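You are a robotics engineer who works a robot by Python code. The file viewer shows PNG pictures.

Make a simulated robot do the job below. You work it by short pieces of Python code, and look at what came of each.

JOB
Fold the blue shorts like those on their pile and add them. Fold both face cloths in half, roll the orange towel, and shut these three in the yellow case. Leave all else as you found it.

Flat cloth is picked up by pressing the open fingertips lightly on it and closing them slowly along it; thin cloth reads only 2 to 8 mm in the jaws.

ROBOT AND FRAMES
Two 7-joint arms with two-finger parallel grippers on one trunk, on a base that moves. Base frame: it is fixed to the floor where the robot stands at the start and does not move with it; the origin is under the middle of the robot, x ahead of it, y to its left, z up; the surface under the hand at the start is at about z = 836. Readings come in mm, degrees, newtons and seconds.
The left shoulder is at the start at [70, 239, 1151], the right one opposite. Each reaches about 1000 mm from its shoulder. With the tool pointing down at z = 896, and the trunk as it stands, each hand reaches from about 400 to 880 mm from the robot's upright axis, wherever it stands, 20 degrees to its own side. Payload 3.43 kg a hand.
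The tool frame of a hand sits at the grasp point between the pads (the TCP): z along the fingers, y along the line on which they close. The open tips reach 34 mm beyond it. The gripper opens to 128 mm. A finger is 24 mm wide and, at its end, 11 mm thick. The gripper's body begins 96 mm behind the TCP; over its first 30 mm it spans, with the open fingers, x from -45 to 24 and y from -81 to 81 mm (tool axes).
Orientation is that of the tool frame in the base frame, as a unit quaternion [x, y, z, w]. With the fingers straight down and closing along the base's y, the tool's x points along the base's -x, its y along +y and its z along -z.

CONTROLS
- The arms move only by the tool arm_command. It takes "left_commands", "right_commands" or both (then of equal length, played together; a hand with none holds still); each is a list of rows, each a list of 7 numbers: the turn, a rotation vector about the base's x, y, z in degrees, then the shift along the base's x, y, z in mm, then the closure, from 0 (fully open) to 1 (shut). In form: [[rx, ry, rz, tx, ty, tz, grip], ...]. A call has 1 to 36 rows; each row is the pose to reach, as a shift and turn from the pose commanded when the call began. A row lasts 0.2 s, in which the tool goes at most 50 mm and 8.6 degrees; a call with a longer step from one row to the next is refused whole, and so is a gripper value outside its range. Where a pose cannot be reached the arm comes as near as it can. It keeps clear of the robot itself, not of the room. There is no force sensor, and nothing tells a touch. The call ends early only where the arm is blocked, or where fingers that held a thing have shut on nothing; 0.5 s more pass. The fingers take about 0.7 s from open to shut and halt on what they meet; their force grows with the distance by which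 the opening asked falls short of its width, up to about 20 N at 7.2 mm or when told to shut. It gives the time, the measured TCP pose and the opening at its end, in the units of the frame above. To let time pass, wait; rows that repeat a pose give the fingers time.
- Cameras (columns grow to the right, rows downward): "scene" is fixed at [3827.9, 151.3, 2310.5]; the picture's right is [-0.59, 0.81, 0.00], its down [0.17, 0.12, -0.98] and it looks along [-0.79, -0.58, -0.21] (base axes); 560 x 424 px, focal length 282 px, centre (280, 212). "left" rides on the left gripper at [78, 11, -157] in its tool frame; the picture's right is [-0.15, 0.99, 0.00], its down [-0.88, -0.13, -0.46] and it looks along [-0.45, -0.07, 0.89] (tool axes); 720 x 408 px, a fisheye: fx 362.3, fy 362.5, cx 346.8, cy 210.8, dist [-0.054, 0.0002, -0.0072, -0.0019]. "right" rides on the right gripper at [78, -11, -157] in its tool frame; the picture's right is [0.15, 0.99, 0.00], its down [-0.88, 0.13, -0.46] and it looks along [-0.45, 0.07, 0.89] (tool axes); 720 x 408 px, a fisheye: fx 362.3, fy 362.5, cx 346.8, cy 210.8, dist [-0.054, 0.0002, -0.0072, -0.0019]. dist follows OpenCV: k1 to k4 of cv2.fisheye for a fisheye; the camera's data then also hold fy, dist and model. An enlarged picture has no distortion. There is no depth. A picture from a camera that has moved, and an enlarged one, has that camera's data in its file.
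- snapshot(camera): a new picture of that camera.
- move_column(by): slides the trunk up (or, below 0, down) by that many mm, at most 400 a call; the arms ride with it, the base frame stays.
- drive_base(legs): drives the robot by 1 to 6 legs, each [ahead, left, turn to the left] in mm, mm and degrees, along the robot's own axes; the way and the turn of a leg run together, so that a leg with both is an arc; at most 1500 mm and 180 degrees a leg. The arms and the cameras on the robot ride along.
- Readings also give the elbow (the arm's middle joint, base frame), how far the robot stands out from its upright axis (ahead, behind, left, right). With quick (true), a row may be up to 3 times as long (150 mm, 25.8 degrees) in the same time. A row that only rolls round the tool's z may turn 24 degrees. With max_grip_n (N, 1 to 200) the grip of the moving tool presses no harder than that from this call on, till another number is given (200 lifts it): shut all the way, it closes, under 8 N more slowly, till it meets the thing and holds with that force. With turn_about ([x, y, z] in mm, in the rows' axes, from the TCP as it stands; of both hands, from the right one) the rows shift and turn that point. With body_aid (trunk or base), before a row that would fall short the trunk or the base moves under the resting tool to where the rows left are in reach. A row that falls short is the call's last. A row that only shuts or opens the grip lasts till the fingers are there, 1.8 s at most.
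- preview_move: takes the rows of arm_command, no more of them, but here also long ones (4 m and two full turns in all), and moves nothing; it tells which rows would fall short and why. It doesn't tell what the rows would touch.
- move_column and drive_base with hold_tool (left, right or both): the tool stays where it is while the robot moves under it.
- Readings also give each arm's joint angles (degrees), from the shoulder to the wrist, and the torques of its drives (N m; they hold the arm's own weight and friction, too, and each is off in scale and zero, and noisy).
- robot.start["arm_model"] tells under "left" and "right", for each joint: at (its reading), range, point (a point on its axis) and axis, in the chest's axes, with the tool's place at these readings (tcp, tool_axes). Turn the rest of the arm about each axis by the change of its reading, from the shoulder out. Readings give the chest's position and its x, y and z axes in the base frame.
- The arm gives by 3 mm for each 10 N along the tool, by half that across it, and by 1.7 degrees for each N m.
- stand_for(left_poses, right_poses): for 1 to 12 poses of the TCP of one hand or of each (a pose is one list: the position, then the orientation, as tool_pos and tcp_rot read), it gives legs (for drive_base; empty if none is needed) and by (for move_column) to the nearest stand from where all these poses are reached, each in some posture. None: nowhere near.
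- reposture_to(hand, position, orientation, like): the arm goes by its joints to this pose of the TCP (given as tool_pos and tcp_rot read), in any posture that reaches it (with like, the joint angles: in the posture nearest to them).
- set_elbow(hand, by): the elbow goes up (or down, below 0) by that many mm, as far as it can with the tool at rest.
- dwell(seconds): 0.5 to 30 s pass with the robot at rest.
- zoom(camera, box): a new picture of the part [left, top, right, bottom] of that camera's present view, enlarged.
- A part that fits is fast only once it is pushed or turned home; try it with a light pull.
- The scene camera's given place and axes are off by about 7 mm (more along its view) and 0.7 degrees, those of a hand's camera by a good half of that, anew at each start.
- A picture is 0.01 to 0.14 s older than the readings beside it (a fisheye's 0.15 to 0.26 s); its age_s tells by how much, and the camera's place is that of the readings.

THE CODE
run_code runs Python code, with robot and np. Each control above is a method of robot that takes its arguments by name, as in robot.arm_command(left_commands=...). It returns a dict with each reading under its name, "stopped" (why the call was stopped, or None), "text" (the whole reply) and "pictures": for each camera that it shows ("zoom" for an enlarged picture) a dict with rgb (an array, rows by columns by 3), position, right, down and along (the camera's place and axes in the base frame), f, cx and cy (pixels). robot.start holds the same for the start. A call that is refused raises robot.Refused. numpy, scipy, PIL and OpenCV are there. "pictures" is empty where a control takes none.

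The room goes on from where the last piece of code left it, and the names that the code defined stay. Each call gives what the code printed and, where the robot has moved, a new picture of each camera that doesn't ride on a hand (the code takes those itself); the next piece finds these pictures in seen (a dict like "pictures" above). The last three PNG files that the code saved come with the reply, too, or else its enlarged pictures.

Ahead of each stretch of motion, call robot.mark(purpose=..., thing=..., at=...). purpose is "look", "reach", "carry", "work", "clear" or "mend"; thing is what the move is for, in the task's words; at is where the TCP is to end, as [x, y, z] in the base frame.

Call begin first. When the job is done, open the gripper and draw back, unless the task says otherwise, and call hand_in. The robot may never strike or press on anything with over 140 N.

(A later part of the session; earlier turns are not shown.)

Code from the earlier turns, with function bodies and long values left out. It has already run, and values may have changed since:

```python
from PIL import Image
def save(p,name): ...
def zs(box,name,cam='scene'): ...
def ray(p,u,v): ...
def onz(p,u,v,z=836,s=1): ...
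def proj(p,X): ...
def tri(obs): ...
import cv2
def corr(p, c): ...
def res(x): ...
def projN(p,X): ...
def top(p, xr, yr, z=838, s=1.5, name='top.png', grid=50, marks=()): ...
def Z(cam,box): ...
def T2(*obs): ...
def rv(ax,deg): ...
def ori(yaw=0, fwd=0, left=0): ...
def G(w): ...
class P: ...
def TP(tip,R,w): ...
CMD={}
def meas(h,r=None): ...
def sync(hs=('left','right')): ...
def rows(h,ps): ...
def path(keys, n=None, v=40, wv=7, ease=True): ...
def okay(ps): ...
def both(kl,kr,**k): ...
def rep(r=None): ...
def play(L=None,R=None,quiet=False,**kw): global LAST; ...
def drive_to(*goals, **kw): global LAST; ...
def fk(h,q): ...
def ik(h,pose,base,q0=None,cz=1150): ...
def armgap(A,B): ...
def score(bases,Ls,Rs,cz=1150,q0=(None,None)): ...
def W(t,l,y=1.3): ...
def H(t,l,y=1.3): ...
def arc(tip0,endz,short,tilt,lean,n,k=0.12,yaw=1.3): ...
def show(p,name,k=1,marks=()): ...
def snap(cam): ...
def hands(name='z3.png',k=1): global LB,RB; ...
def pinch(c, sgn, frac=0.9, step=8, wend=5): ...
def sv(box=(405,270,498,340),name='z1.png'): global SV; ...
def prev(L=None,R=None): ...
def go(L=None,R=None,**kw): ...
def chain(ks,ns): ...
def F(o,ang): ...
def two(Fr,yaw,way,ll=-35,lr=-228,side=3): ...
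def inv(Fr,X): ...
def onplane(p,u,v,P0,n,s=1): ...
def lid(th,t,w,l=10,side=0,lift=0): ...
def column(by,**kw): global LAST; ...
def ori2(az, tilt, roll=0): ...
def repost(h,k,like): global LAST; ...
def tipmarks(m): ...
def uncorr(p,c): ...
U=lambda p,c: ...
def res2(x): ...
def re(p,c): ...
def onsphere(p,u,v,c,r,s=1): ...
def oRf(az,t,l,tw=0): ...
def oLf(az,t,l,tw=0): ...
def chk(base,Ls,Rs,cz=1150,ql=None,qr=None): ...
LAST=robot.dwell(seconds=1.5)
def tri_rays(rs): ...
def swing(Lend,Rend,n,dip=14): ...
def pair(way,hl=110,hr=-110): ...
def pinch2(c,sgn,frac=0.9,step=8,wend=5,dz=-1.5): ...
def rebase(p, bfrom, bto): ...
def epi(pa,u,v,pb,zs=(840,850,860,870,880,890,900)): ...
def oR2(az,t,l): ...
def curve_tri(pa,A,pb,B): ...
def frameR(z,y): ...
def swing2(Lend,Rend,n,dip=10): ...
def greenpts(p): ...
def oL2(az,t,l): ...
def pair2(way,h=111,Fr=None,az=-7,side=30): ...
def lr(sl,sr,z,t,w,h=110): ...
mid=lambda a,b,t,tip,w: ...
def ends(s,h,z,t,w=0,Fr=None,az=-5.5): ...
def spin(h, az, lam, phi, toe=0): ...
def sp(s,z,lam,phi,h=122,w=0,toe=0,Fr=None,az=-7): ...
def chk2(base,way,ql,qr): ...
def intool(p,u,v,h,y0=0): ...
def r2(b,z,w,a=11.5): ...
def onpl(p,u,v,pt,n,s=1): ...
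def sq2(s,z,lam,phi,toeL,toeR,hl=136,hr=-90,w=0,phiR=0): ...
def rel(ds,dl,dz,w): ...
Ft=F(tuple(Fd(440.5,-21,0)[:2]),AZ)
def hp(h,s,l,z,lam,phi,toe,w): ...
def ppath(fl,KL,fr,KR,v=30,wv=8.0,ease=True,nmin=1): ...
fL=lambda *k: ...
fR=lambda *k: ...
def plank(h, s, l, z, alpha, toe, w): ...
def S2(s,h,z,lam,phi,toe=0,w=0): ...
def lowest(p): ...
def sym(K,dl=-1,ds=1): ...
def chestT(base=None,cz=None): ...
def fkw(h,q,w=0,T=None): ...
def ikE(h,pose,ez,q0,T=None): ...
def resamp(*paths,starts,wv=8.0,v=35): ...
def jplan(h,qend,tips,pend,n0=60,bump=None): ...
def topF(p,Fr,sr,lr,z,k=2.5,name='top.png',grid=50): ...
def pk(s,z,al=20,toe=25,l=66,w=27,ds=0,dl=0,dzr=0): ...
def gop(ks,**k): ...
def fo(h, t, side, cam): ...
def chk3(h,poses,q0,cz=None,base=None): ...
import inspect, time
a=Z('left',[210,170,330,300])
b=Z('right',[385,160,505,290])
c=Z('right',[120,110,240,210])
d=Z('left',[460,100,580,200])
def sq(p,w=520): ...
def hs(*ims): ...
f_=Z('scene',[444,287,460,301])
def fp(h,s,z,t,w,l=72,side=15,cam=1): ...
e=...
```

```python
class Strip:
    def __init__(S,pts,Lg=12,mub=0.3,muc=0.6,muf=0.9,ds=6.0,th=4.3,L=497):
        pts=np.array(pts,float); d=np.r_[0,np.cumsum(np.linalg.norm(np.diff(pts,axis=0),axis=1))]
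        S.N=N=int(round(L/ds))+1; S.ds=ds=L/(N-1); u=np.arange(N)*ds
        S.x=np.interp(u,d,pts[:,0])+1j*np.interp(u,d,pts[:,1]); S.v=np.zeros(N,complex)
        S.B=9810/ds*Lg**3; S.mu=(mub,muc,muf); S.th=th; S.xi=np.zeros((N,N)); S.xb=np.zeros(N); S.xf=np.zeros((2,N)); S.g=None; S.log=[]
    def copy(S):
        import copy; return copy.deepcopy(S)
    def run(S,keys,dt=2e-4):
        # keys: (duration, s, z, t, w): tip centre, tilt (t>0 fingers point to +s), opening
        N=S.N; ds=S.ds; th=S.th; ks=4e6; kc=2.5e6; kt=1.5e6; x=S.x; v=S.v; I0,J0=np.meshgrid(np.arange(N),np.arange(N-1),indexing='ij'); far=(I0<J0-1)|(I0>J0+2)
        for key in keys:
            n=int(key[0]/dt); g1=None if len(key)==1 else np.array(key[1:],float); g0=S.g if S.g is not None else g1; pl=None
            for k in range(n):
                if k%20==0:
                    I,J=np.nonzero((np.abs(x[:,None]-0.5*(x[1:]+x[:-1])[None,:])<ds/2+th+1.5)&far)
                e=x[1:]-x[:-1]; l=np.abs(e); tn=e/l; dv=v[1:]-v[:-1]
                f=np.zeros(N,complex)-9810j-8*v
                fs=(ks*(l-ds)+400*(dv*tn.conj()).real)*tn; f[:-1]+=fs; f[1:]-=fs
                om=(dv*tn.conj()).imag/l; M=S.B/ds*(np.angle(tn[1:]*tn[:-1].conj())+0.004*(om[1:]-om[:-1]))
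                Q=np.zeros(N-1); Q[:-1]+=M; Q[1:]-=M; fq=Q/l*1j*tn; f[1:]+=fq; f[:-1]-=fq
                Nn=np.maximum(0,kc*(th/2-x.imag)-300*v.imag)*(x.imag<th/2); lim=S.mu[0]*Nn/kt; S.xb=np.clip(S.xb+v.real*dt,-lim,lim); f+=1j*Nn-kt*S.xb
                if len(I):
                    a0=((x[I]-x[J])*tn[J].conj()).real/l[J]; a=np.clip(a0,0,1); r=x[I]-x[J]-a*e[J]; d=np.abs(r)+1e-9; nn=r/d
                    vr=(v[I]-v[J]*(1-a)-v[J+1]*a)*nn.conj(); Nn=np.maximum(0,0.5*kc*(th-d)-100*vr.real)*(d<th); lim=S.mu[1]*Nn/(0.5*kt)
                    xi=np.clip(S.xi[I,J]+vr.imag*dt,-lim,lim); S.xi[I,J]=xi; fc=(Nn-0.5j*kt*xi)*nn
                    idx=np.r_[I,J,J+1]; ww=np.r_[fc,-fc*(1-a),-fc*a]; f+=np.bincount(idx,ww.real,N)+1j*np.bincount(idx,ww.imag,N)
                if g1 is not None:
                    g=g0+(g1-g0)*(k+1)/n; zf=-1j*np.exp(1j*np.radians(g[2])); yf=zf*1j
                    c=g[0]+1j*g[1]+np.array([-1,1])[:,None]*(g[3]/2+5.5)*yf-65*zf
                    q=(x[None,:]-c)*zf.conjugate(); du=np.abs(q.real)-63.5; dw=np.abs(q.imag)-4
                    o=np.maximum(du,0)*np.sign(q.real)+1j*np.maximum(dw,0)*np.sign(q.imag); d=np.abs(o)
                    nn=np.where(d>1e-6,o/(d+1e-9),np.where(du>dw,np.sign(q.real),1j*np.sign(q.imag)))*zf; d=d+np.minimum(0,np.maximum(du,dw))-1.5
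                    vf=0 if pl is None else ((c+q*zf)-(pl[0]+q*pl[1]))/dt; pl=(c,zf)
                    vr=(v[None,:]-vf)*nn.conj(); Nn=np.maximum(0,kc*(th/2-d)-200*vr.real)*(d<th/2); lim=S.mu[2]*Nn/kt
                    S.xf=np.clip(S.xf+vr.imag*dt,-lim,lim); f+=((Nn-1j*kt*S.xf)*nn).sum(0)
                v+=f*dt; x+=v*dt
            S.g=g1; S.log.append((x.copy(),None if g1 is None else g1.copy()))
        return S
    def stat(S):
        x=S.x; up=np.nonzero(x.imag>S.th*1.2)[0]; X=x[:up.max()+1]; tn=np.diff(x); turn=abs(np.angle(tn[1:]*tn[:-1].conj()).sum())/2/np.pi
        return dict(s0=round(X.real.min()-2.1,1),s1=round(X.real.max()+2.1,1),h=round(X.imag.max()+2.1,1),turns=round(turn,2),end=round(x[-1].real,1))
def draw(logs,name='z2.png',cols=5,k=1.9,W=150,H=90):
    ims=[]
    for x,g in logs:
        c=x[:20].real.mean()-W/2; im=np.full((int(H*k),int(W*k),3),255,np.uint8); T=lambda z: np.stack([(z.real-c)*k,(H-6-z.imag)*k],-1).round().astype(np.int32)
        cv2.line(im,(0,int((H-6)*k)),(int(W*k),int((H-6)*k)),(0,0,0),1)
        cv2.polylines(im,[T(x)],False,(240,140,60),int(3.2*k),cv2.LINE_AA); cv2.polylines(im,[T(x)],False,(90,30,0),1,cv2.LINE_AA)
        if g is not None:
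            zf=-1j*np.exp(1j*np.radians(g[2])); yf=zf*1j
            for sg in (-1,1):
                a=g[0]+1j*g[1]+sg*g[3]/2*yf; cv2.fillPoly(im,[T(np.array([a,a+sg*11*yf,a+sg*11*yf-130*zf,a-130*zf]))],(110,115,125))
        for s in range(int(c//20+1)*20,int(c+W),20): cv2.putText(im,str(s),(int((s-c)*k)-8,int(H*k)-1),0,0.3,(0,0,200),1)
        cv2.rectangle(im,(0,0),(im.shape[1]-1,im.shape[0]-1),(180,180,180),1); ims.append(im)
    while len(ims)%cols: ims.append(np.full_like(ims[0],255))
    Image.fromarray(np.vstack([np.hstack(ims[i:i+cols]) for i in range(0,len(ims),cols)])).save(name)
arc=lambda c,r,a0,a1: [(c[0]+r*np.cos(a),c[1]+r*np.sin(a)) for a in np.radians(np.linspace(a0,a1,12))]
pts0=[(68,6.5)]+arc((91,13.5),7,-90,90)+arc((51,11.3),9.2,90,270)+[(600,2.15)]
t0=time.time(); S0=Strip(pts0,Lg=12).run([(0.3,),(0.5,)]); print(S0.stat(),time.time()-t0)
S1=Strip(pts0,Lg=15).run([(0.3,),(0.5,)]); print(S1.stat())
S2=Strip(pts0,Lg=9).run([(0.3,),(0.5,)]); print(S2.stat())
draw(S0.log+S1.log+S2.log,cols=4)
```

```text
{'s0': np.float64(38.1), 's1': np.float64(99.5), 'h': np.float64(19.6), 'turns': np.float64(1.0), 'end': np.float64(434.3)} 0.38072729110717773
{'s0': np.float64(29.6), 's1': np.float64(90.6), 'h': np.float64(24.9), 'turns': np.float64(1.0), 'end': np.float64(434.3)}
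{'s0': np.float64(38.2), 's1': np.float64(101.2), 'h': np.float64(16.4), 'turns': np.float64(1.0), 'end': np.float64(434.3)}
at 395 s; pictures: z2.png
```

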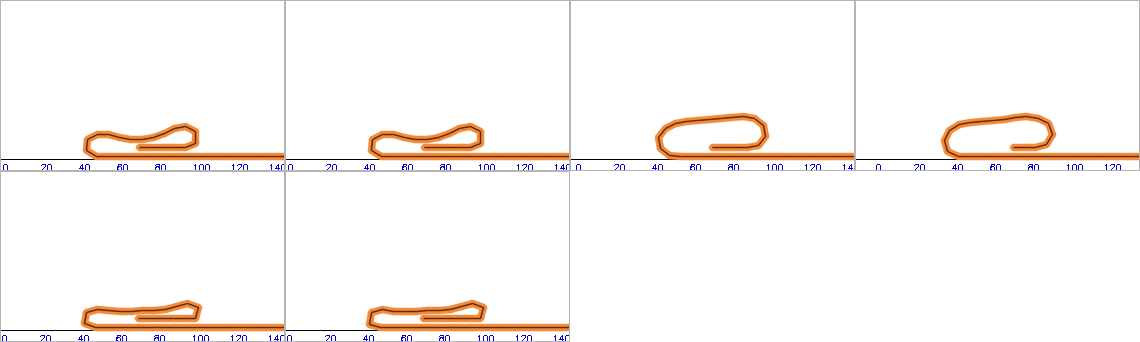

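```python
S0=Strip(pts0,Lg=12.7).run([(0.6,)]); S0.log=[]; print(S0.stat())
def zmin(t,w,clear): return clear+(w/2+11)*abs(np.sin(np.radians(t)))
def first(S,w1=20,t1=-52,back=0,adv=12,rear=None,w2=40):
    st=S.stat(); s0,s1=st['s0'],st['s1']
    if rear is None:
        a,b=s0-3,s1+4; z=5; t=2
    else:
        a,b=s0+rear,s1+4; z=8.5; t=-6
    sc=a+3+w1/2+back
    u=np.radians(t1); ze=zmin(t1,w1,6); se=sc+adv
    ks=[(0.01,(a+b)/2,50,t,b-a),(0.4,(a+b)/2,z,t,b-a),(0.6,sc,z+1,t,w1),(0.4,sc+adv*0.4,zmin(t1/2,w1,6),t1/2,w1),(0.4,se,ze,t1,w1)]
    dw=(w2-w1)/2; so,zo=se-dw*np.cos(u),ze-dw*np.sin(u)
    ks+=[(0.3,so,zo,t1,w2),(0.35,so+22,zo+4,t1,w2),(0.35,so+60,zo+40,t1,w2),(0.4,)]
    return S.run(ks)
logs=[]
for kw in (dict(),dict(w1=15),dict(rear=30,w1=11,back=-3),dict(rear=22,w1=12,back=-3)):
    S=first(S0.copy(),**kw); print(kw,S.stat()); logs+=[S.log[i] for i in (1,2,4,6,8)]
draw(logs)
```

```text
{'s0': np.float64(33.7), 's1': np.float64(97.0), 'h': np.float64(20.0), 'turns': np.float64(1.0), 'end': np.float64(434.3)}
{} {'s0': np.float64(-3.4), 's1': np.float64(49.6), 'h': np.float64(15.5), 'turns': np.float64(0.5), 'end': np.float64(439.8)}
{'w1': 15} {'s0': np.float64(-5.6), 's1': np.float64(44.2), 'h': np.float64(15.9), 'turns': np.float64(0.5), 'end': np.float64(439.5)}
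{'rear': 30, 'w1': 11, 'back': -3} {'s0': np.float64(4.2), 's1': np.float64(72.1), 'h': np.float64(16.0), 'turns': np.float64(0.5), 'end': np.float64(431.6)}
{'rear': 22, 'w1': 12, 'back': -3} {'s0': np.float64(-0.8), 's1': np.float64(60.6), 'h': np.float64(15.8), 'turns': np.float64(0.5), 'end': np.float64(434.1)}
at 395 s; pictures: z2.png
```

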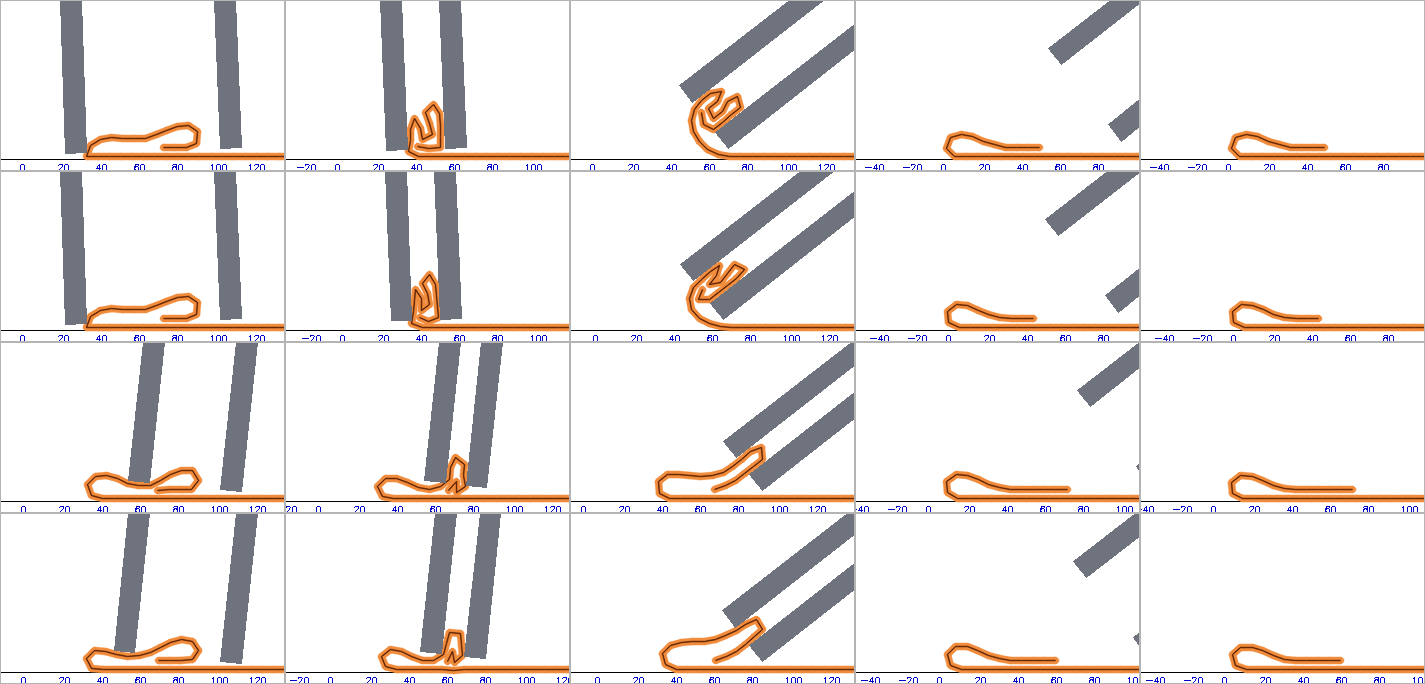

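```python
import os
print(os.cpu_count())
def bsim(X,keys,dur,par,dt=4e-4,rec=False,th=4.3,L=497,tail=0.35):
    # X: (B,N) complex; keys: (B,K,4) s,z,t,w ; dur: (K-1,) ; par: (B,4) Lg,mub,muc,muf
    f32=np.float32; x=X.astype(np.complex64).copy(); Bn,N=x.shape; ds=L/(N-1); v=np.zeros_like(x); par=np.array(par,f32); keys=np.array(keys,f32)
    Bd=(9810/ds*par[:,0:1]**3/ds).astype(f32); ks=1.2e6; kc=9e5; kt=6e5; xi=np.zeros(Bn*N*N,f32); xb=np.zeros((Bn,N),f32); xf=np.zeros((2,Bn*N),f32)
    I0,J0=np.meshgrid(np.arange(N),np.arange(N-1),indexing='ij'); far=(I0<J0-1)|(I0>J0+2); logs=[]; xr=x.reshape(-1); vr_=v.reshape(-1); Fm=np.zeros(Bn); sg=np.array([-1,1],f32)[:,None]
    tn=np.ones((Bn,N),np.complex64); ll=np.ones((Bn,N),f32); pl=None
    for ki,T in enumerate(list(dur)+[tail]):
        n=int(T/dt); on=ki<len(dur)
        for k in range(n):
            if on:
                g=keys[:,ki]+(keys[:,ki+1]-keys[:,ki])*f32((k+1)/n); zf=(-1j*np.exp(1j*np.radians(g[:,2]))).astype(np.complex64)
                c=(g[:,0]+1j*g[:,1]+sg*(g[:,3]/2+5.5)*zf*1j-65*zf).astype(np.complex64)
            if k%25==0:
                M_=min(N-1,int(np.nonzero((x.imag>3.5).any(0))[0].max(initial=0))+14); m=0.5*(x[:,1:M_+1]+x[:,:M_]); dx=x.real[:,:M_,None]-m.real[:,None,:]; dz=x.imag[:,:M_,None]-m.imag[:,None,:]
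                b,i,j=np.nonzero((dx*dx+dz*dz<(np.hypot(ds/2,th)+2.2)**2)&far[:M_,:M_]); I=b*N+i; J=b*N+j; H=I*N+j; mc=par[b,2]; idx=np.r_[I,J,J+1]
                if on:
                    q=(x[None]-c[:,:,None])*zf.conj()[None,:,None]; a_,fb,fi=np.nonzero((np.abs(q.real)<72)&(np.abs(q.imag)<12.5)); FI=fb*N+fi; mf=par[fb,3]
            e=x[:,1:]-x[:,:-1]; l=np.abs(e); t_=e/l; tn[:,:-1]=t_; ll[:,:-1]=l; tc=t_.conj(); dv=(v[:,1:]-v[:,:-1])*tc
            f=-8*v-np.complex64(9810j); om=dv.imag/l; r=t_[:,1:]*tc[:,:-1]; M=Bd*(np.arctan2(r.imag,r.real)+0.004*(om[:,1:]-om[:,:-1]))
            Q=np.zeros_like(l); Q[:,:-1]=M; Q[:,1:]-=M; fs=((ks*(l-ds)+200*dv.real)-1j*(Q/l))*t_; f[:,:-1]+=fs; f[:,1:]-=fs
            Nn=np.maximum(0,kc*(th/2-x.imag)-200*v.imag)*(x.imag<th/2); lim=par[:,1:2]*Nn/kt; xb=np.minimum(np.maximum(xb+v.real*dt,-lim),lim); f+=1j*Nn-kt*xb
            fr=f.reshape(-1)
            if len(I):
                tj=tn.reshape(-1)[J]; lj=ll.reshape(-1)[J]; r=xr[I]-xr[J]; a=np.minimum(np.maximum((r*tj.conj()).real/lj,0),1); r=r-a*lj*tj; d=np.abs(r)+1e-6; nn=r/d
                w=(vr_[I]-vr_[J]*(1-a)-vr_[J+1]*a)*nn.conj(); Nn=np.maximum(0,0.5*kc*(th-d)-60*w.real)*(d<th); lim=mc*Nn/(0.5*kt)
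                s=np.minimum(np.maximum(xi[H]+w.imag*dt,-lim),lim); xi[H]=s; fc=(Nn-0.5j*kt*s)*nn; fa=fc*a; ww=np.concatenate([fc,fa-fc,-fa])
                fr.real+=np.bincount(idx,ww.real,Bn*N); fr.imag+=np.bincount(idx,ww.imag,Bn*N)
            if on:
                if len(FI):
                    z_=zf[fb]; q=(xr[FI]-c[a_,fb])*z_.conj(); du=np.abs(q.real)-63.5; dw=np.abs(q.imag)-4; su=np.sign(q.real); sw=np.sign(q.imag)
                    o=np.maximum(du,0)*su+1j*(np.maximum(dw,0)*sw); d=np.abs(o); nn=np.where(d>1e-6,o/(d+1e-9),np.where(du>dw,su,1j*sw))*z_; d=d+np.minimum(0,np.maximum(du,dw))-1.5
                    vf=0 if pl is None else ((c-pl[0])[a_,fb]+q*(zf-pl[1])[fb])/dt
                    w=(vr_[FI]-vf)*nn.conj(); Nn=np.maximum(0,kc*(th/2-d)-100*w.real)*(d<th/2); lim=mf*Nn/kt
                    s=np.minimum(np.maximum(xf[a_,FI]+w.imag*dt,-lim),lim); xf[a_,FI]=s; np.add.at(fr,FI,((Nn-1j*kt*s)*nn).astype(np.complex64))
                pl=(c,zf)
            v+=f*f32(dt); x+=v*f32(dt)
        if rec: logs.append((x.copy(),keys[:,ki+1].copy() if on else None))
    return (x,logs) if rec else x
def bstat(x):
    out=[]
    for a in x:
        up=np.nonzero(a.imag>5.2)[0]; X=a[:(up.max() if len(up) else 1)+1]; tn=np.diff(a); ang=np.angle(tn[1:]*tn[:-1].conj())
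        out.append([X.real.min()-2.1,X.real.max()+2.1,X.imag.max()+2.1,ang.sum()/2/np.pi,np.maximum(-ang,0).sum()/2/np.pi,a[-1].real])
    return np.array(out)
pick=lambda logs,b,ii=None: [(x[b],None if g is None else g[b]) for i,(x,g) in enumerate(logs) if ii is None or i in ii]
x0=S0.x[::1].copy()
# plank strokes with the back of the lower finger, at several heights and frictions
Ks=[];Ps=[];lab=[]
for mub,muc,muf in ((0.3,0.6,0.9),(0.3,0.35,0.6),(0.5,0.6,0.9),(0.6,0.8,1.2)):
    for z in (12,14,16,18):
        t=72; w=100; u=np.radians(t); off=lambda s,z:(s+(w/2+11)*np.cos(u),z+(w/2+11)*np.sin(u),t,w)
        Ks.append([off(52,40),off(55,z),off(150,z),off(150,60)]); Ps.append((12.7,mub,muc,muf)); lab.append((mub,muc,muf,z))
t0=time.time(); x,lg=bsim(np.tile(x0,(len(Ks),1)),Ks,[0.4,1.2,0.3],Ps,rec=True); print(time.time()-t0)
for a,b in zip(lab,bstat(x)): print(a,b.round(2))
draw(sum([pick(lg,b,(1,)) for b in range(16)],[]),cols=4)
```

```text
2
1.122319221496582
(0.3, 0.6, 0.9, 12) [ 50.91 114.11  19.86   1.     0.1  434.28]
(0.3, 0.6, 0.9, 14) [ 49.29 111.11  20.1    1.     0.09 434.28]
(0.3, 0.6, 0.9, 16) [ 38.4  101.05  19.91   1.     0.09 434.28]
(0.3, 0.6, 0.9, 18) [ 22.57  85.82  19.8    1.     0.09 434.28]
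(0.3, 0.35, 0.6, 12) [ 50.1  112.27  20.08   1.     0.1  434.28]
(0.3, 0.35, 0.6, 14) [ 39.72 103.05  19.82   1.     0.1  434.28]
(0.3, 0.35, 0.6, 16) [ 31.46  93.16  20.1    1.     0.09 434.28]
(0.3, 0.35, 0.6, 18) [  5.15  73.34  14.48   0.5    0.06 434.28]
(0.5, 0.6, 0.9, 12) [ 50.81 113.94  19.86   1.     0.09 434.28]
(0.5, 0.6, 0.9, 14) [ 49.29 111.11  20.1    1.     0.09 434.28]
(0.5, 0.6, 0.9, 16) [ 38.4  101.05  19.91   1.     0.09 434.28]
(0.5, 0.6, 0.9, 18) [ 22.57  85.82  19.8    1.     0.09 434.28]
(0.6, 0.8, 1.2, 12) [ 51.07 114.35  19.89   1.     0.1  434.28]
(0.6, 0.8, 1.2, 14) [ 48.83 110.95  20.11   1.     0.09 434.28]
(0.6, 0.8, 1.2, 16) [ 38.92 102.01  19.88   1.     0.09 434.28]
(0.6, 0.8, 1.2, 18) [ 22.59  85.84  19.8    1.     0.09 434.28]
at 395 s; pictures: z2.png
```

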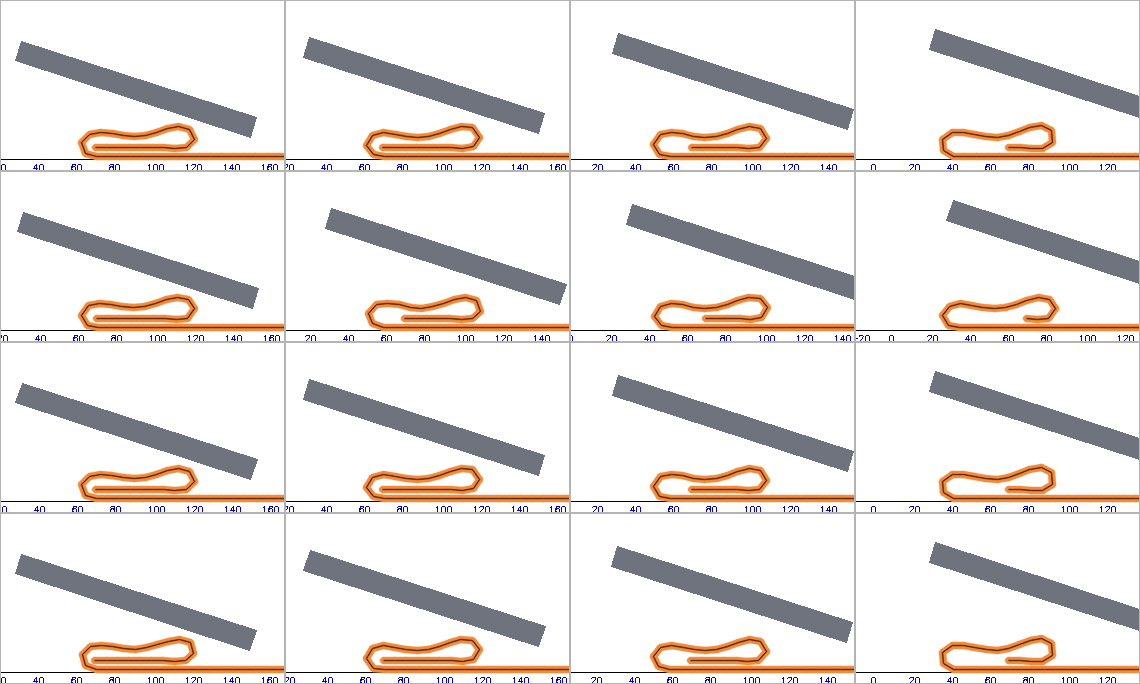

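```python
def fing(rear,t,w):
    # tip centre from the rear finger's inner tip corner
    u=np.radians(t); return (rear[0]+w/2*np.cos(u),rear[1]+w/2*np.sin(u),t,w)
def flipkeys(st,t0=20,grab=24,w1=11,hi=45,adv=45,ze=24,t1=-52,zr=2,wo=26):
    s0,s1,h=st[:3]; u=np.radians(t0); zr_=zr+11*np.sin(u); w0=(grab+4)/np.cos(u)
    a=fing((s0-4,zr_),t0,w0); b=fing((s0+1,zr_),t0,w1)
    e=(s1+adv,ze,t1,w1); o=(e[0]+5,ze+4,t1,wo)
    return [(a[0]-8,a[1]+35,t0,w0),a,b,(b[0]+0.25*(e[0]-b[0]),hi*0.85,t0*0.5,w1),(b[0]+0.6*(e[0]-b[0]),hi,-22,w1),e,o,(o[0]+28,o[1]+6,t1,wo),(o[0]+50,o[1]+35,t1,wo)]
DUR=[0.3,0.5,0.45,0.45,0.45,0.25,0.3,0.25]
st=bstat(x0[None])[0]
cases=[dict(),dict(t0=10),dict(t0=5,grab=20),dict(t0=10,adv=25),dict(t0=10,adv=10,hi=35),dict(t0=10,adv=0,hi=30),dict(t0=5,grab=32,adv=15,hi=35)]
x,lg=bsim(np.tile(x0,(len(cases),1)),[flipkeys(st,**c) for c in cases],DUR,[(12.7,0.3,0.6,0.9)]*len(cases),rec=True)
for c,b in zip(cases,bstat(x)): print(c,b.round(2))
draw(sum([pick(lg,b,(0,1,2,3,4,8)) for b in range(len(cases))],[]),cols=6,k=1.5)
```

```text
{} [ 65.12 132.87  19.77   1.     0.11 434.28]
{'t0': 10} [ 67.35 134.41  20.02   1.     0.11 434.28]
{'t0': 5, 'grab': 20} [ 64.06 132.06  19.75   1.     0.11 434.28]
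{'t0': 10, 'adv': 25} [ 40.48 103.87  19.79   1.     0.1  434.28]
{'t0': 10, 'adv': 10, 'hi': 35} [ 47.54 110.7   19.78   1.     0.09 434.28]
{'t0': 10, 'adv': 0, 'hi': 30} [ 48.7  111.26  20.05   1.     0.09 434.29]
{'t0': 5, 'grab': 32, 'adv': 15, 'hi': 35} [ 38.47 100.92  20.03   1.     0.1  427.16]
at 395 s; pictures: z2.png
```

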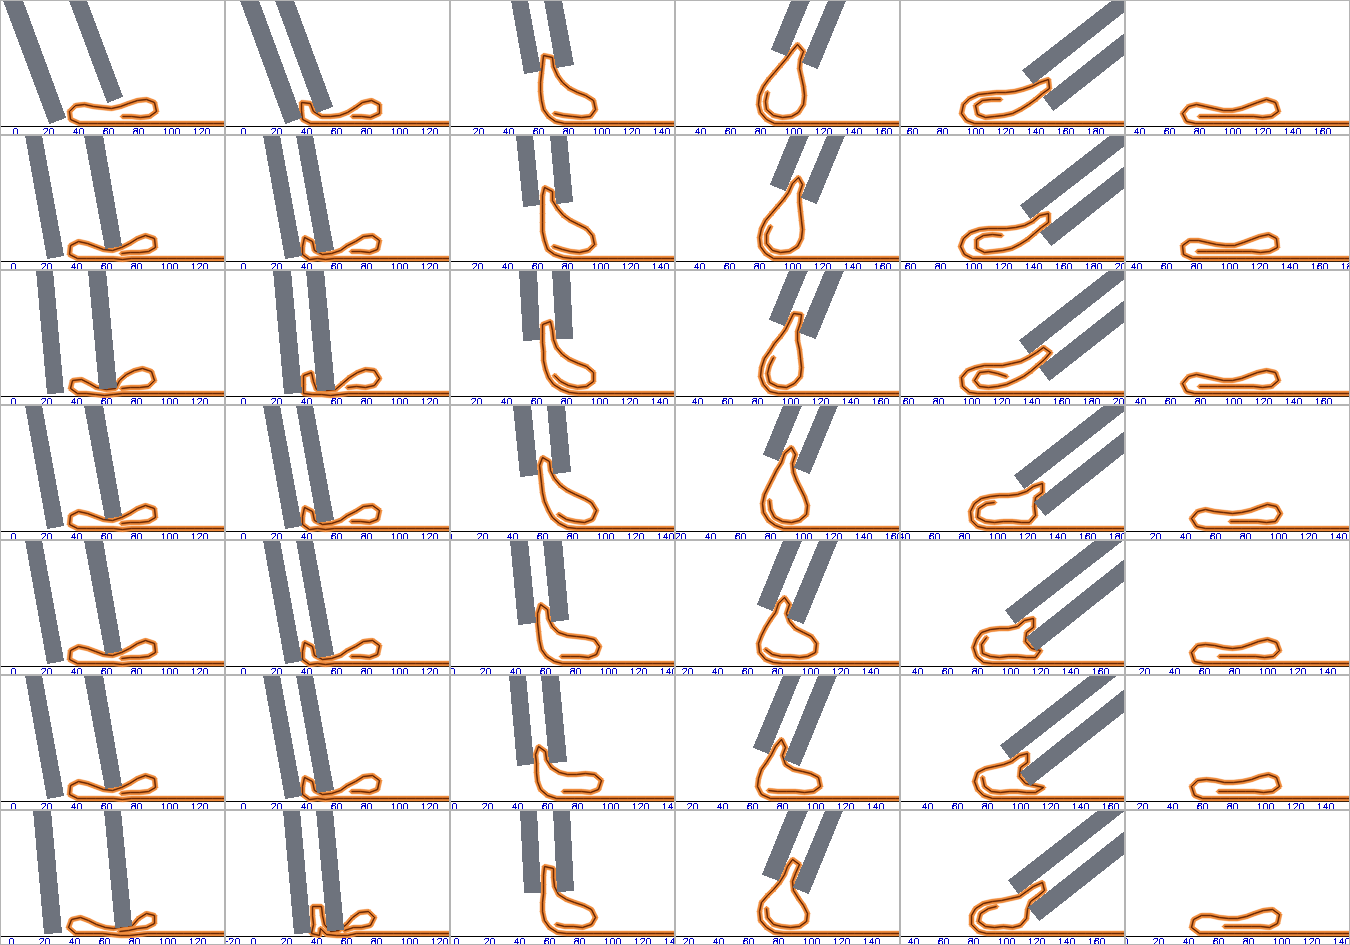

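```python
src=inspect.getsource(bsim)
src=src.replace("tail=0.35):","tail=0.35,hs0=None):").replace("pl=None\n    for ki","pl=None; ty=(par[:,4:5]*ds/2).astype(f32); hy=np.zeros((Bn,N-2),f32) if hs0 is None else hs0.astype(f32).copy(); ap=None\n    for ki")
src=src.replace("M=Bd*(np.arctan2(r.imag,r.real)+0.004*(om[:,1:]-om[:,:-1]))","an=np.arctan2(r.imag,r.real); hy=hy if ap is None else np.minimum(np.maximum(hy+an-ap,-ty),ty); ap=an; M=Bd*(an+2*hy+0.004*(om[:,1:]-om[:,:-1]))")
src=src.replace("return (x,logs) if rec else x","return x,hy,logs").replace("def bsim","def hsim")
exec(src)
PV=[(12.7,0.3,0.6,0.9,0.0),(12.2,0.3,0.8,0.9,0.015),(11.5,0.35,0.5,0.8,0.035),(10.5,0.3,0.7,1.0,0.06)]
xi_=Strip(pts0).x
X0,H0,_=hsim(np.tile(xi_,(4,1)),np.zeros((4,1,4)),[],PV,tail=0.6); print(bstat(X0).round(2))
X,H=X0,H0; LG=[[] for _ in PV]
for cyc in range(5):
    st=bstat(X); ks=[]
    for s in st:
        W=s[1]-s[0]; ks.append(flipkeys(s,t0=10,grab=22+2*cyc,w1=10+4.5*cyc,hi=W*0.8,adv=W*0.95,ze=22+3*cyc,wo=26+6*cyc))
    X,H,lg=hsim(X,ks,DUR,PV,hs0=H); 
    X,H,lg=hsim(X,np.zeros((4,1,4)),[],PV,hs0=H,rec=True,tail=0.3); print(cyc,bstat(X).round(2).tolist())
    for b in range(4): LG[b]+=pick(lg,b)
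draw(sum(LG,[]),cols=5,k=1.7)
```

```text
[[ 33.17  96.35  19.84   1.     0.09 434.28]
 [ 37.98  99.23  19.91   1.     0.11 434.28]
 [ 37.96  99.33  19.9    1.     0.12 434.28]
 [ 38.04 100.21  19.53   1.     0.12 434.28]]
0 [[81.22000122070312, 154.0500030517578, 20.18000030517578, 1.0, 0.10999999940395355, 434.3399963378906], [96.27999877929688, 166.0800018310547, 21.760000228881836, 1.559999942779541, 0.09000000357627869, 434.2799987792969], [96.87999725341797, 166.44000244140625, 21.670000076293945, 1.559999942779541, 0.10000000149011612, 434.2799987792969], [100.13999938964844, 170.6999969482422, 21.299999237060547, 1.5499999523162842, 0.11999999731779099, 434.2799987792969]]
1 [[79.91999816894531, 153.38999938964844, 20.079999923706055, 1.0, 0.10999999940395355, 434.1600036621094], [109.87000274658203, 179.66000366210938, 21.290000915527344, 1.5, 0.11999999731779099, 432.30999755859375], [128.38999938964844, 201.0, 20.719999313354492, 1.5, 0.11999999731779099, 433.4700012207031], [107.08999633789062, 176.55999755859375, 22.31999969482422, 1.559999942779541, 0.12999999523162842, 434.1199951171875]]
2 [[77.88999938964844, 151.5399932861328, 20.09000015258789, 1.0, 0.10999999940395355, 434.1499938964844], [119.83999633789062, 190.08999633789062, 21.1200008392334, 1.5, 0.11999999731779099, 432.30999755859375], [136.60000610351562, 208.08999633789062, 21.079999923706055, 1.5, 0.14000000059604645, 433.44000244140625], [116.91000366210938, 188.39999389648438, 20.079999923706055, 1.4900000095367432, 0.11999999731779099, 434.1499938964844]]
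3 [[82.20999908447266, 156.74000549316406, 19.799999237060547, 1.0099999904632568, 0.10999999940395355, 434.1400146484375], [128.94000244140625, 198.72999572753906, 22.030000686645508, 1.5, 0.14000000059604645, 434.3900146484375], [144.6999969482422, 215.8000030517578, 22.100000381469727, 1.4900000095367432, 0.15000000596046448, 433.42999267578125], [124.48999786376953, 195.4600067138672, 20.889999389648438, 1.4900000095367432, 0.12999999523162842, 434.3299865722656]]
4 [[78.91000366210938, 152.0399932861328, 20.18000030517578, 1.0, 0.10999999940395355, 434.1400146484375], [136.66000366210938, 206.4199981689453, 22.040000915527344, 1.5, 0.14000000059604645, 436.6400146484375], [149.52999877929688, 222.67999267578125, 22.190000534057617, 1.4900000095367432, 0.17000000178813934, 433.4200134277344], [132.5800018310547, 203.25, 21.469999313354492, 1.4900000095367432, 0.12999999523162842, 439.67999267578125]]
at 395 s; pictures: z2.png
```

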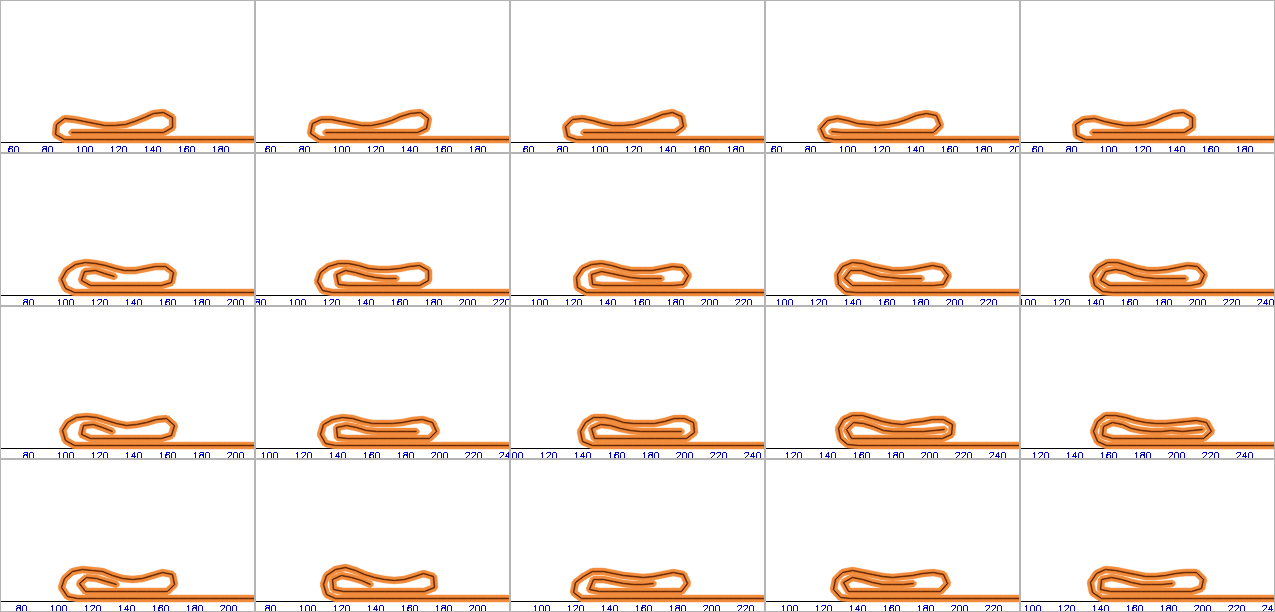

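```python
def qual(X):
    out=[]
    for a in X:
        if not np.isfinite(a).all(): out.append([400,400,3,0,200,0,9,0]); continue
        up=np.nonzero(a.imag>5.2)[0]; k=(up.max() if len(up) else 1)+1; R_=a[:k]; s1=R_.real.max()
        hull=cv2.convexHull(np.stack([np.r_[R_.real,R_.real.mean()],np.r_[R_.imag,2.15]],1).astype(np.float32)); Pm=cv2.arcLength(hull,True)+13.5
        rem=max(0,a[-1].real-s1+8); tn=np.diff(a); ang=np.angle(tn[1:]*tn[:-1].conj())
        p=a[:k+12]; e=np.diff(p); cr=lambda u,v:(u.conj()*v).imag; d=p[None,:-1]-p[:-1,None]; den=cr(e[:,None],e[None,:])+1e-9; u=cr(d,e[None,:])/den; v=cr(d,e[:,None])/den
        nx=np.triu((u>0)&(u<1)&(v>0)&(v<1),2).sum()
        out.append([np.sqrt(Pm**2+4*np.pi*4.3*rem),rem,np.maximum(-ang,0).sum()/2/np.pi,ang.sum()/2/np.pi,s1-R_.real.min()+4.3,R_.imag.max()+2.1,nx,a[-1].real])
    return np.array(out)
print(qual(X0).round(2))
def fix(K,clear=3):
    K=K.copy(); K[...,2]=np.clip(K[...,2],-52,52); K[...,3]=np.clip(K[...,3],7,120)
    K[...,1]=np.maximum(K[...,1],clear+(K[...,3]/2+11)*np.abs(np.sin(np.radians(K[...,2]))))
    return K
def full(K):
    a=K[:,:1].copy(); a[...,1]+=45; b=K[:,-1:].copy(); b[...,1]+=45; b[...,0]+=10
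    return np.concatenate([a,K,b],1)
rng=np.random.default_rng(1)
def cem(st,Xs,Hs,Ps,cost,pop=40,secs=80,seg=0.3,noise=1.0):
    t0=time.time(); V=len(Xs)
    while time.time()-t0<secs:
        mu,sd=st['mu'],st['sd']; e=rng.standard_normal((pop,)+mu.shape); e[:,1:]=0.75*e[:,1:]+0.66*e[:,:-1]; K=fix(mu+sd*e); K[0]=fix(mu)
        KK=np.repeat(full(K),V,0); KK[...,0]+=noise*1.8*rng.standard_normal(V)[np.arange(pop*V)%V,None]; KK[...,1]+=noise*np.abs(rng.standard_normal(V))[np.arange(pop*V)%V,None]*0.7
        X,_,_=hsim(np.tile(Xs,(pop,1)),KK,[seg]*(KK.shape[1]-1),np.tile(Ps,(pop,1)),hs0=np.tile(Hs,(pop,1)),tail=0.4)
        q=qual(X); J=cost(q).reshape(pop,V); J=0.7*J.mean(1)+0.3*J.max(1); o=np.argsort(J)[:pop//5]; w=np.log(len(o)+0.5)-np.log(np.arange(1,len(o)+1)); w/=w.sum()
        nm=(K[o]*w[:,None,None]).sum(0); st['sd']=np.sqrt(0.8*sd**2+0.2*(((K[o]-mu)**2)*w[:,None,None]).sum(0)); st['mu']=nm; st['best']=K[o[0]]; st['hist'].append((round(J[0]),round(J[o[0]])))
    print(st['hist'])
cost1=lambda q: q[:,0]+0.06*q[:,1]+15*np.maximum(q[:,2]-0.2,0)+30*q[:,6]+25*np.maximum(1.5-q[:,3],0)
np.seterr(all='ignore')
A=dict(mu=np.array([[69,6,0,74],[52,10,10,30],[62,25,-20,22],[85,26,-52,22],[100,26,-35,40],[118,26,-10,45],[140,30,0,50]],float),sd=np.tile([8,5,14,7.],(7,1)),hist=[])
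A['sd'][0]=[3,2,6,5]
cem(A,X0[1:],H0[1:],np.array(PV[1:]),cost1,secs=80)
```

```text
[[197.31 348.02   0.09   1.    63.29  19.84   0.   434.28]
 [193.7  345.15   0.11   1.    61.34  19.91   0.   434.28]
 [197.16 345.05   0.12   1.    61.47  19.9    0.   434.28]
 [197.12 344.17   0.12   1.    62.27  19.53   0.   434.28]]
[(226, 217), (216, 212), (212, 210), (211, 210), (211, 209), (209, 209), (209, 209), (209, 208), (209, 208), (208, 207), (207, 207), (207, 207), (207, 207), (207, 207), (207, 207), (207, 207), (207, 207), (207, 207), (207, 206), (206, 206), (207, 206), (207, 206)]
at 395 s; pictures: none, as the robot has not moved
```

```python
def spiral(r0,pitch=4.6,L=497,tail=20):
    a=np.linspace(0,40,4000); r=r0+pitch*a/2/np.pi; d=np.r_[0,np.cumsum(r[1:]*np.diff(a))]; k=np.searchsorted(d,L-tail)
    z=r[:k]*np.exp(1j*(a[:k]-a[k-1]-np.pi/2)); z=z-z[-1]+2.2j+300; z=np.r_[z,z[-1]+60]
    return Strip(np.stack([z.real,z.imag],1)).x
R0s=[7,10,13,16,19]
Xs=np.array([spiral(r) for p in (PV[1],PV[3]) for r in R0s]); Ps=[p for p in (PV[1],PV[3]) for r in R0s]
X,H,lg=hsim(Xs,np.zeros((len(Xs),1,4)),[],Ps,tail=1.2,rec=True); print(qual(X).round(1))
draw(sum([pick(lg,b) for b in range(len(Xs))],[]),cols=5,k=1.7)
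```

```text
[[172.5  10.6   0.    4.   64.1  41.    0.  319.7]
 [176.1   0.    0.    4.   67.2  40.5   0.  320. ]
 [183.4   0.    0.1   3.5  73.8  35.5   0.  320. ]
 [192.1   0.    0.2   3.   80.4  32.5   0.  320.1]
 [202.    0.    0.4   3.   84.8  30.5   0.  320. ]
 [170.6   0.    0.    4.5  61.9  44.7   0.  319.7]
 [176.4   0.    0.1   4.   67.8  40.5   0.  320. ]
 [183.8   0.    0.1   3.5  74.9  34.8   0.  320. ]
 [192.6   0.    0.1   3.   81.2  31.4   0.  319.9]
 [202.3   0.    0.4   3.   85.   30.5   0.  320. ]]
at 395 s; pictures: z2.png
```

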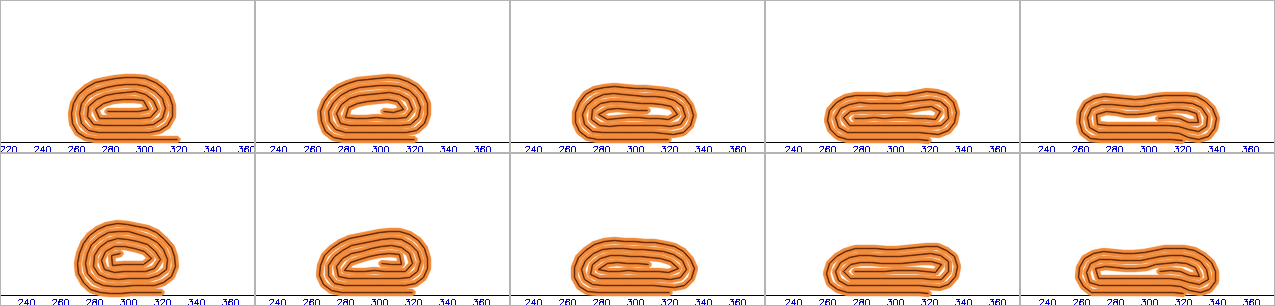

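```python
a=Z('right',[560,120,680,200]); b=Z('left',[420,10,580,80])
Image.fromarray(np.vstack([sq(a,900),sq(b,900)])).save('z2.png')
e=Z('scene',[418,272,458,302]); print(e['rgb'].shape); Image.fromarray(sq(e,1300)).save('z1.png')
```

```text
(424, 560, 3)
at 395 s; pictures: z2.png, z1.png
```

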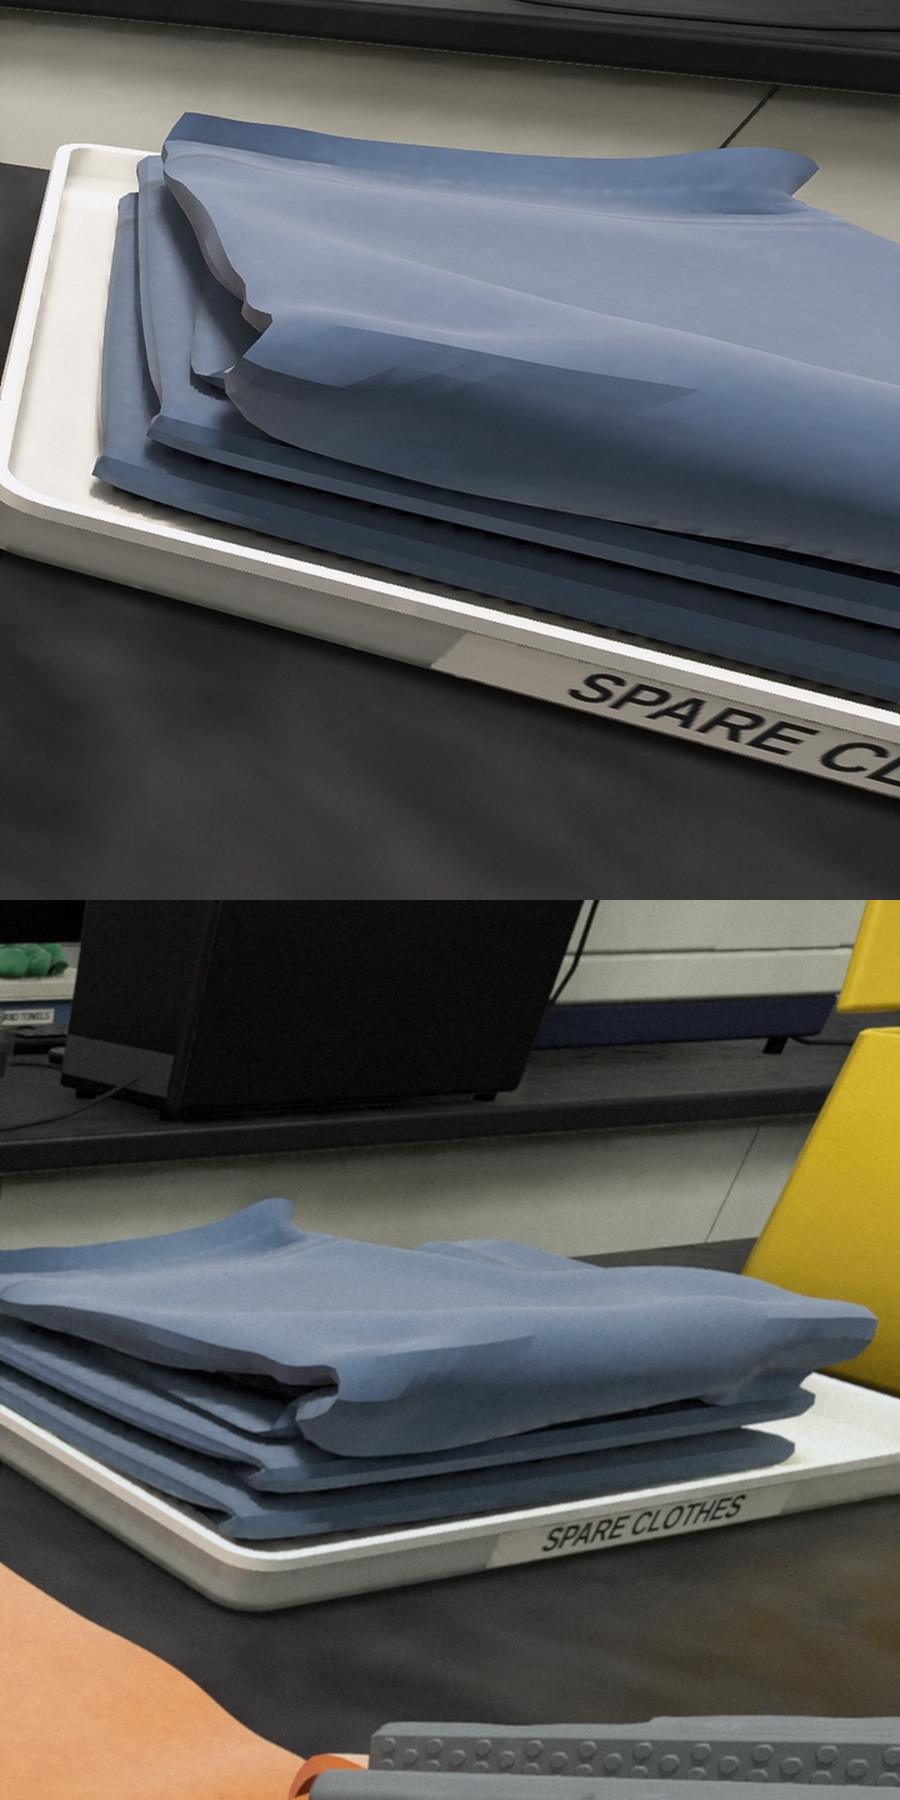

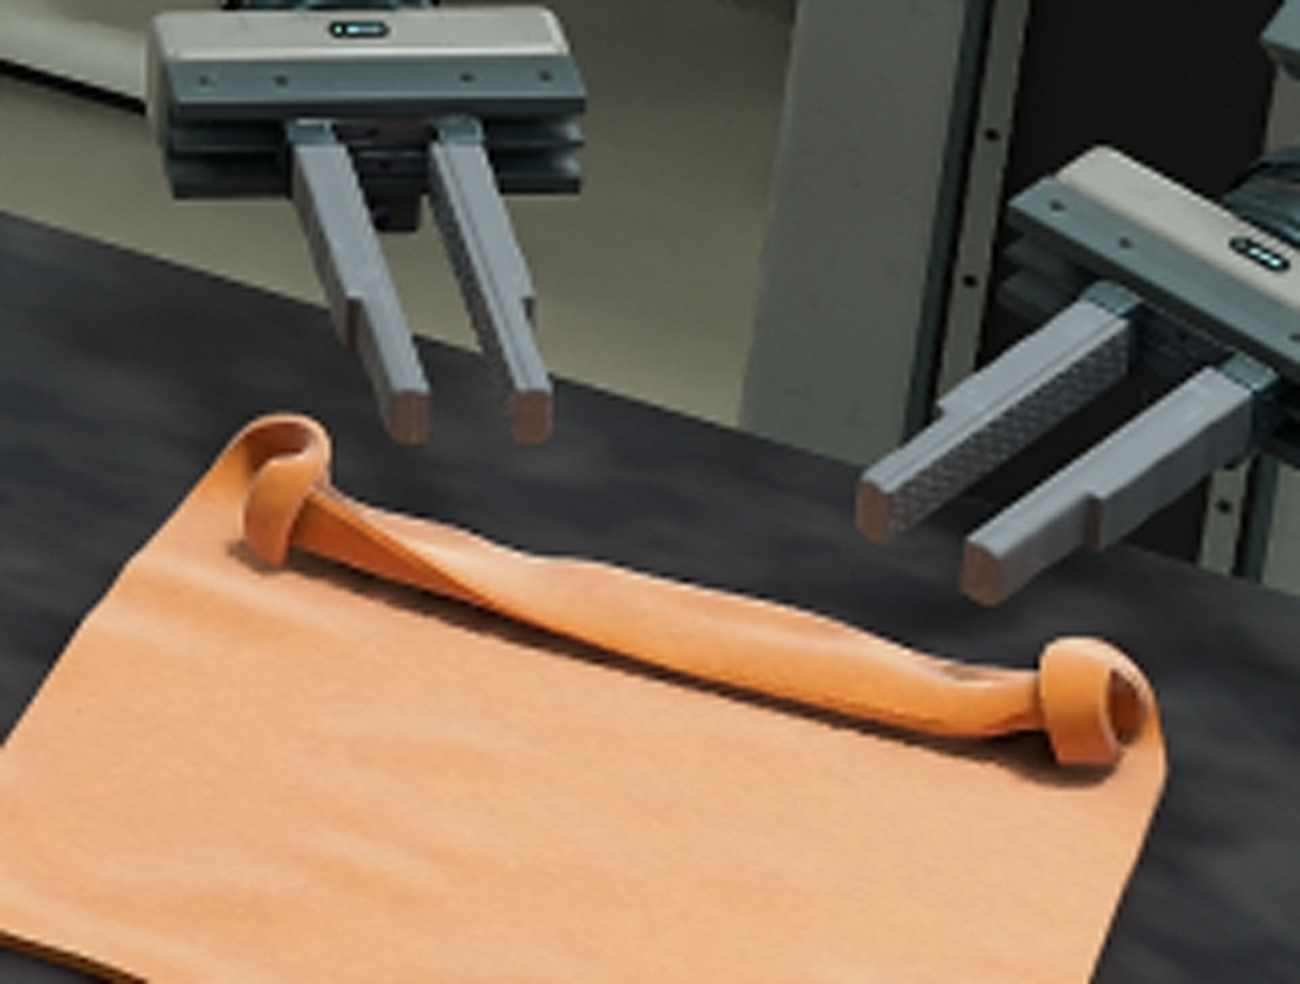

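```python
src2=src.replace("def hsim","def csim").replace("ap=None\n","ap=None; hm=(np.arange(1,N-1)%3==0); Bc=Bd/3; Bd=np.where(hm,Bc,6e6).astype(f32); ty=(ty*3*hm).astype(f32)\n",1).replace("M=Bd*(an+2*hy+0.004*(om[:,1:]-om[:,:-1]))","M=Bd*(an+2*hy)+1200*(om[:,1:]-om[:,:-1])")
exec(src2)
def chain(angs,x0=72+6.6j):
    d=497/69; a=np.repeat(np.radians(list(angs)+[360]*(23-len(angs))),3); return x0+np.r_[0,np.cumsum(d*np.exp(1j*a))]
inits=[chain([5,150,180,185,322],77+6.6j),chain([0,140,180,185,310],77+6.6j),chain([25,160,188,200,330],80+6.6j)]
inits=[c-1j*(c[-1].imag-2.2) for c in inits]
PC_=[(12,0.3,0.6,0.9,0.0),(10,0.3,0.6,0.9,0.0),(8,0.3,0.6,0.9,0.0),(12,0.3,0.6,0.9,0.02),(14,0.3,0.6,0.9,0.03)]
Xs=np.array([c for c in inits for p in PC_]); Ps=[p for c in inits for p in PC_]
X,H,lg=csim(Xs,np.zeros((len(Xs),1,4)),[],Ps,tail=0.8,rec=True); print(np.c_[qual(X),bstat(X)[:,:2]].round(1))
draw(sum([pick(lg,b) for b in range(len(Xs))],[]),cols=5,k=1.7)
```

```text
[[188.2 356.5   0.    1.   59.2  17.5   0.  443.4  37.9  97. ]
 [188.  357.2   0.    1.   58.8  17.8   0.  443.4  37.5  96.3]
 [187.8 357.6   0.    1.   58.5  18.1   0.  443.4  37.5  95.9]
 [188.4 357.    0.    1.   59.3  17.4   0.  443.3  37.2  96.4]
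 [188.6 355.9   0.    1.   59.8  17.1   0.  443.2  37.7  97.4]
 [188.6 355.6   0.    1.   59.9  17.1   0.  441.8  36.5  96.2]
 [198.4 355.3   0.    1.   66.9  17.3   0.  441.8  29.8  96.6]
 [198.8 354.4   0.    1.   67.2  17.5   0.  441.8  30.3  97.5]
 [198.3 355.4   0.    1.   66.8  17.3   0.  441.8  29.8  96.5]
 [198.5 355.    0.    1.   67.   17.4   0.  441.8  29.9  96.8]
 [188.6 356.5   0.    1.   59.6  17.2   0.  445.2  39.3  98.8]
 [188.5 356.7   0.    1.   59.5  17.3   0.  445.2  39.3  98.7]
 [188.5 356.4   0.    1.   59.6  17.3   0.  445.2  39.4  98.9]
 [188.4 356.6   0.    1.   59.5  17.2   0.  445.2  39.4  98.8]
 [188.  357.7   0.    1.   58.8  17.8   0.  445.2  39.   97.7]]
at 395 s; pictures: z2.png
```

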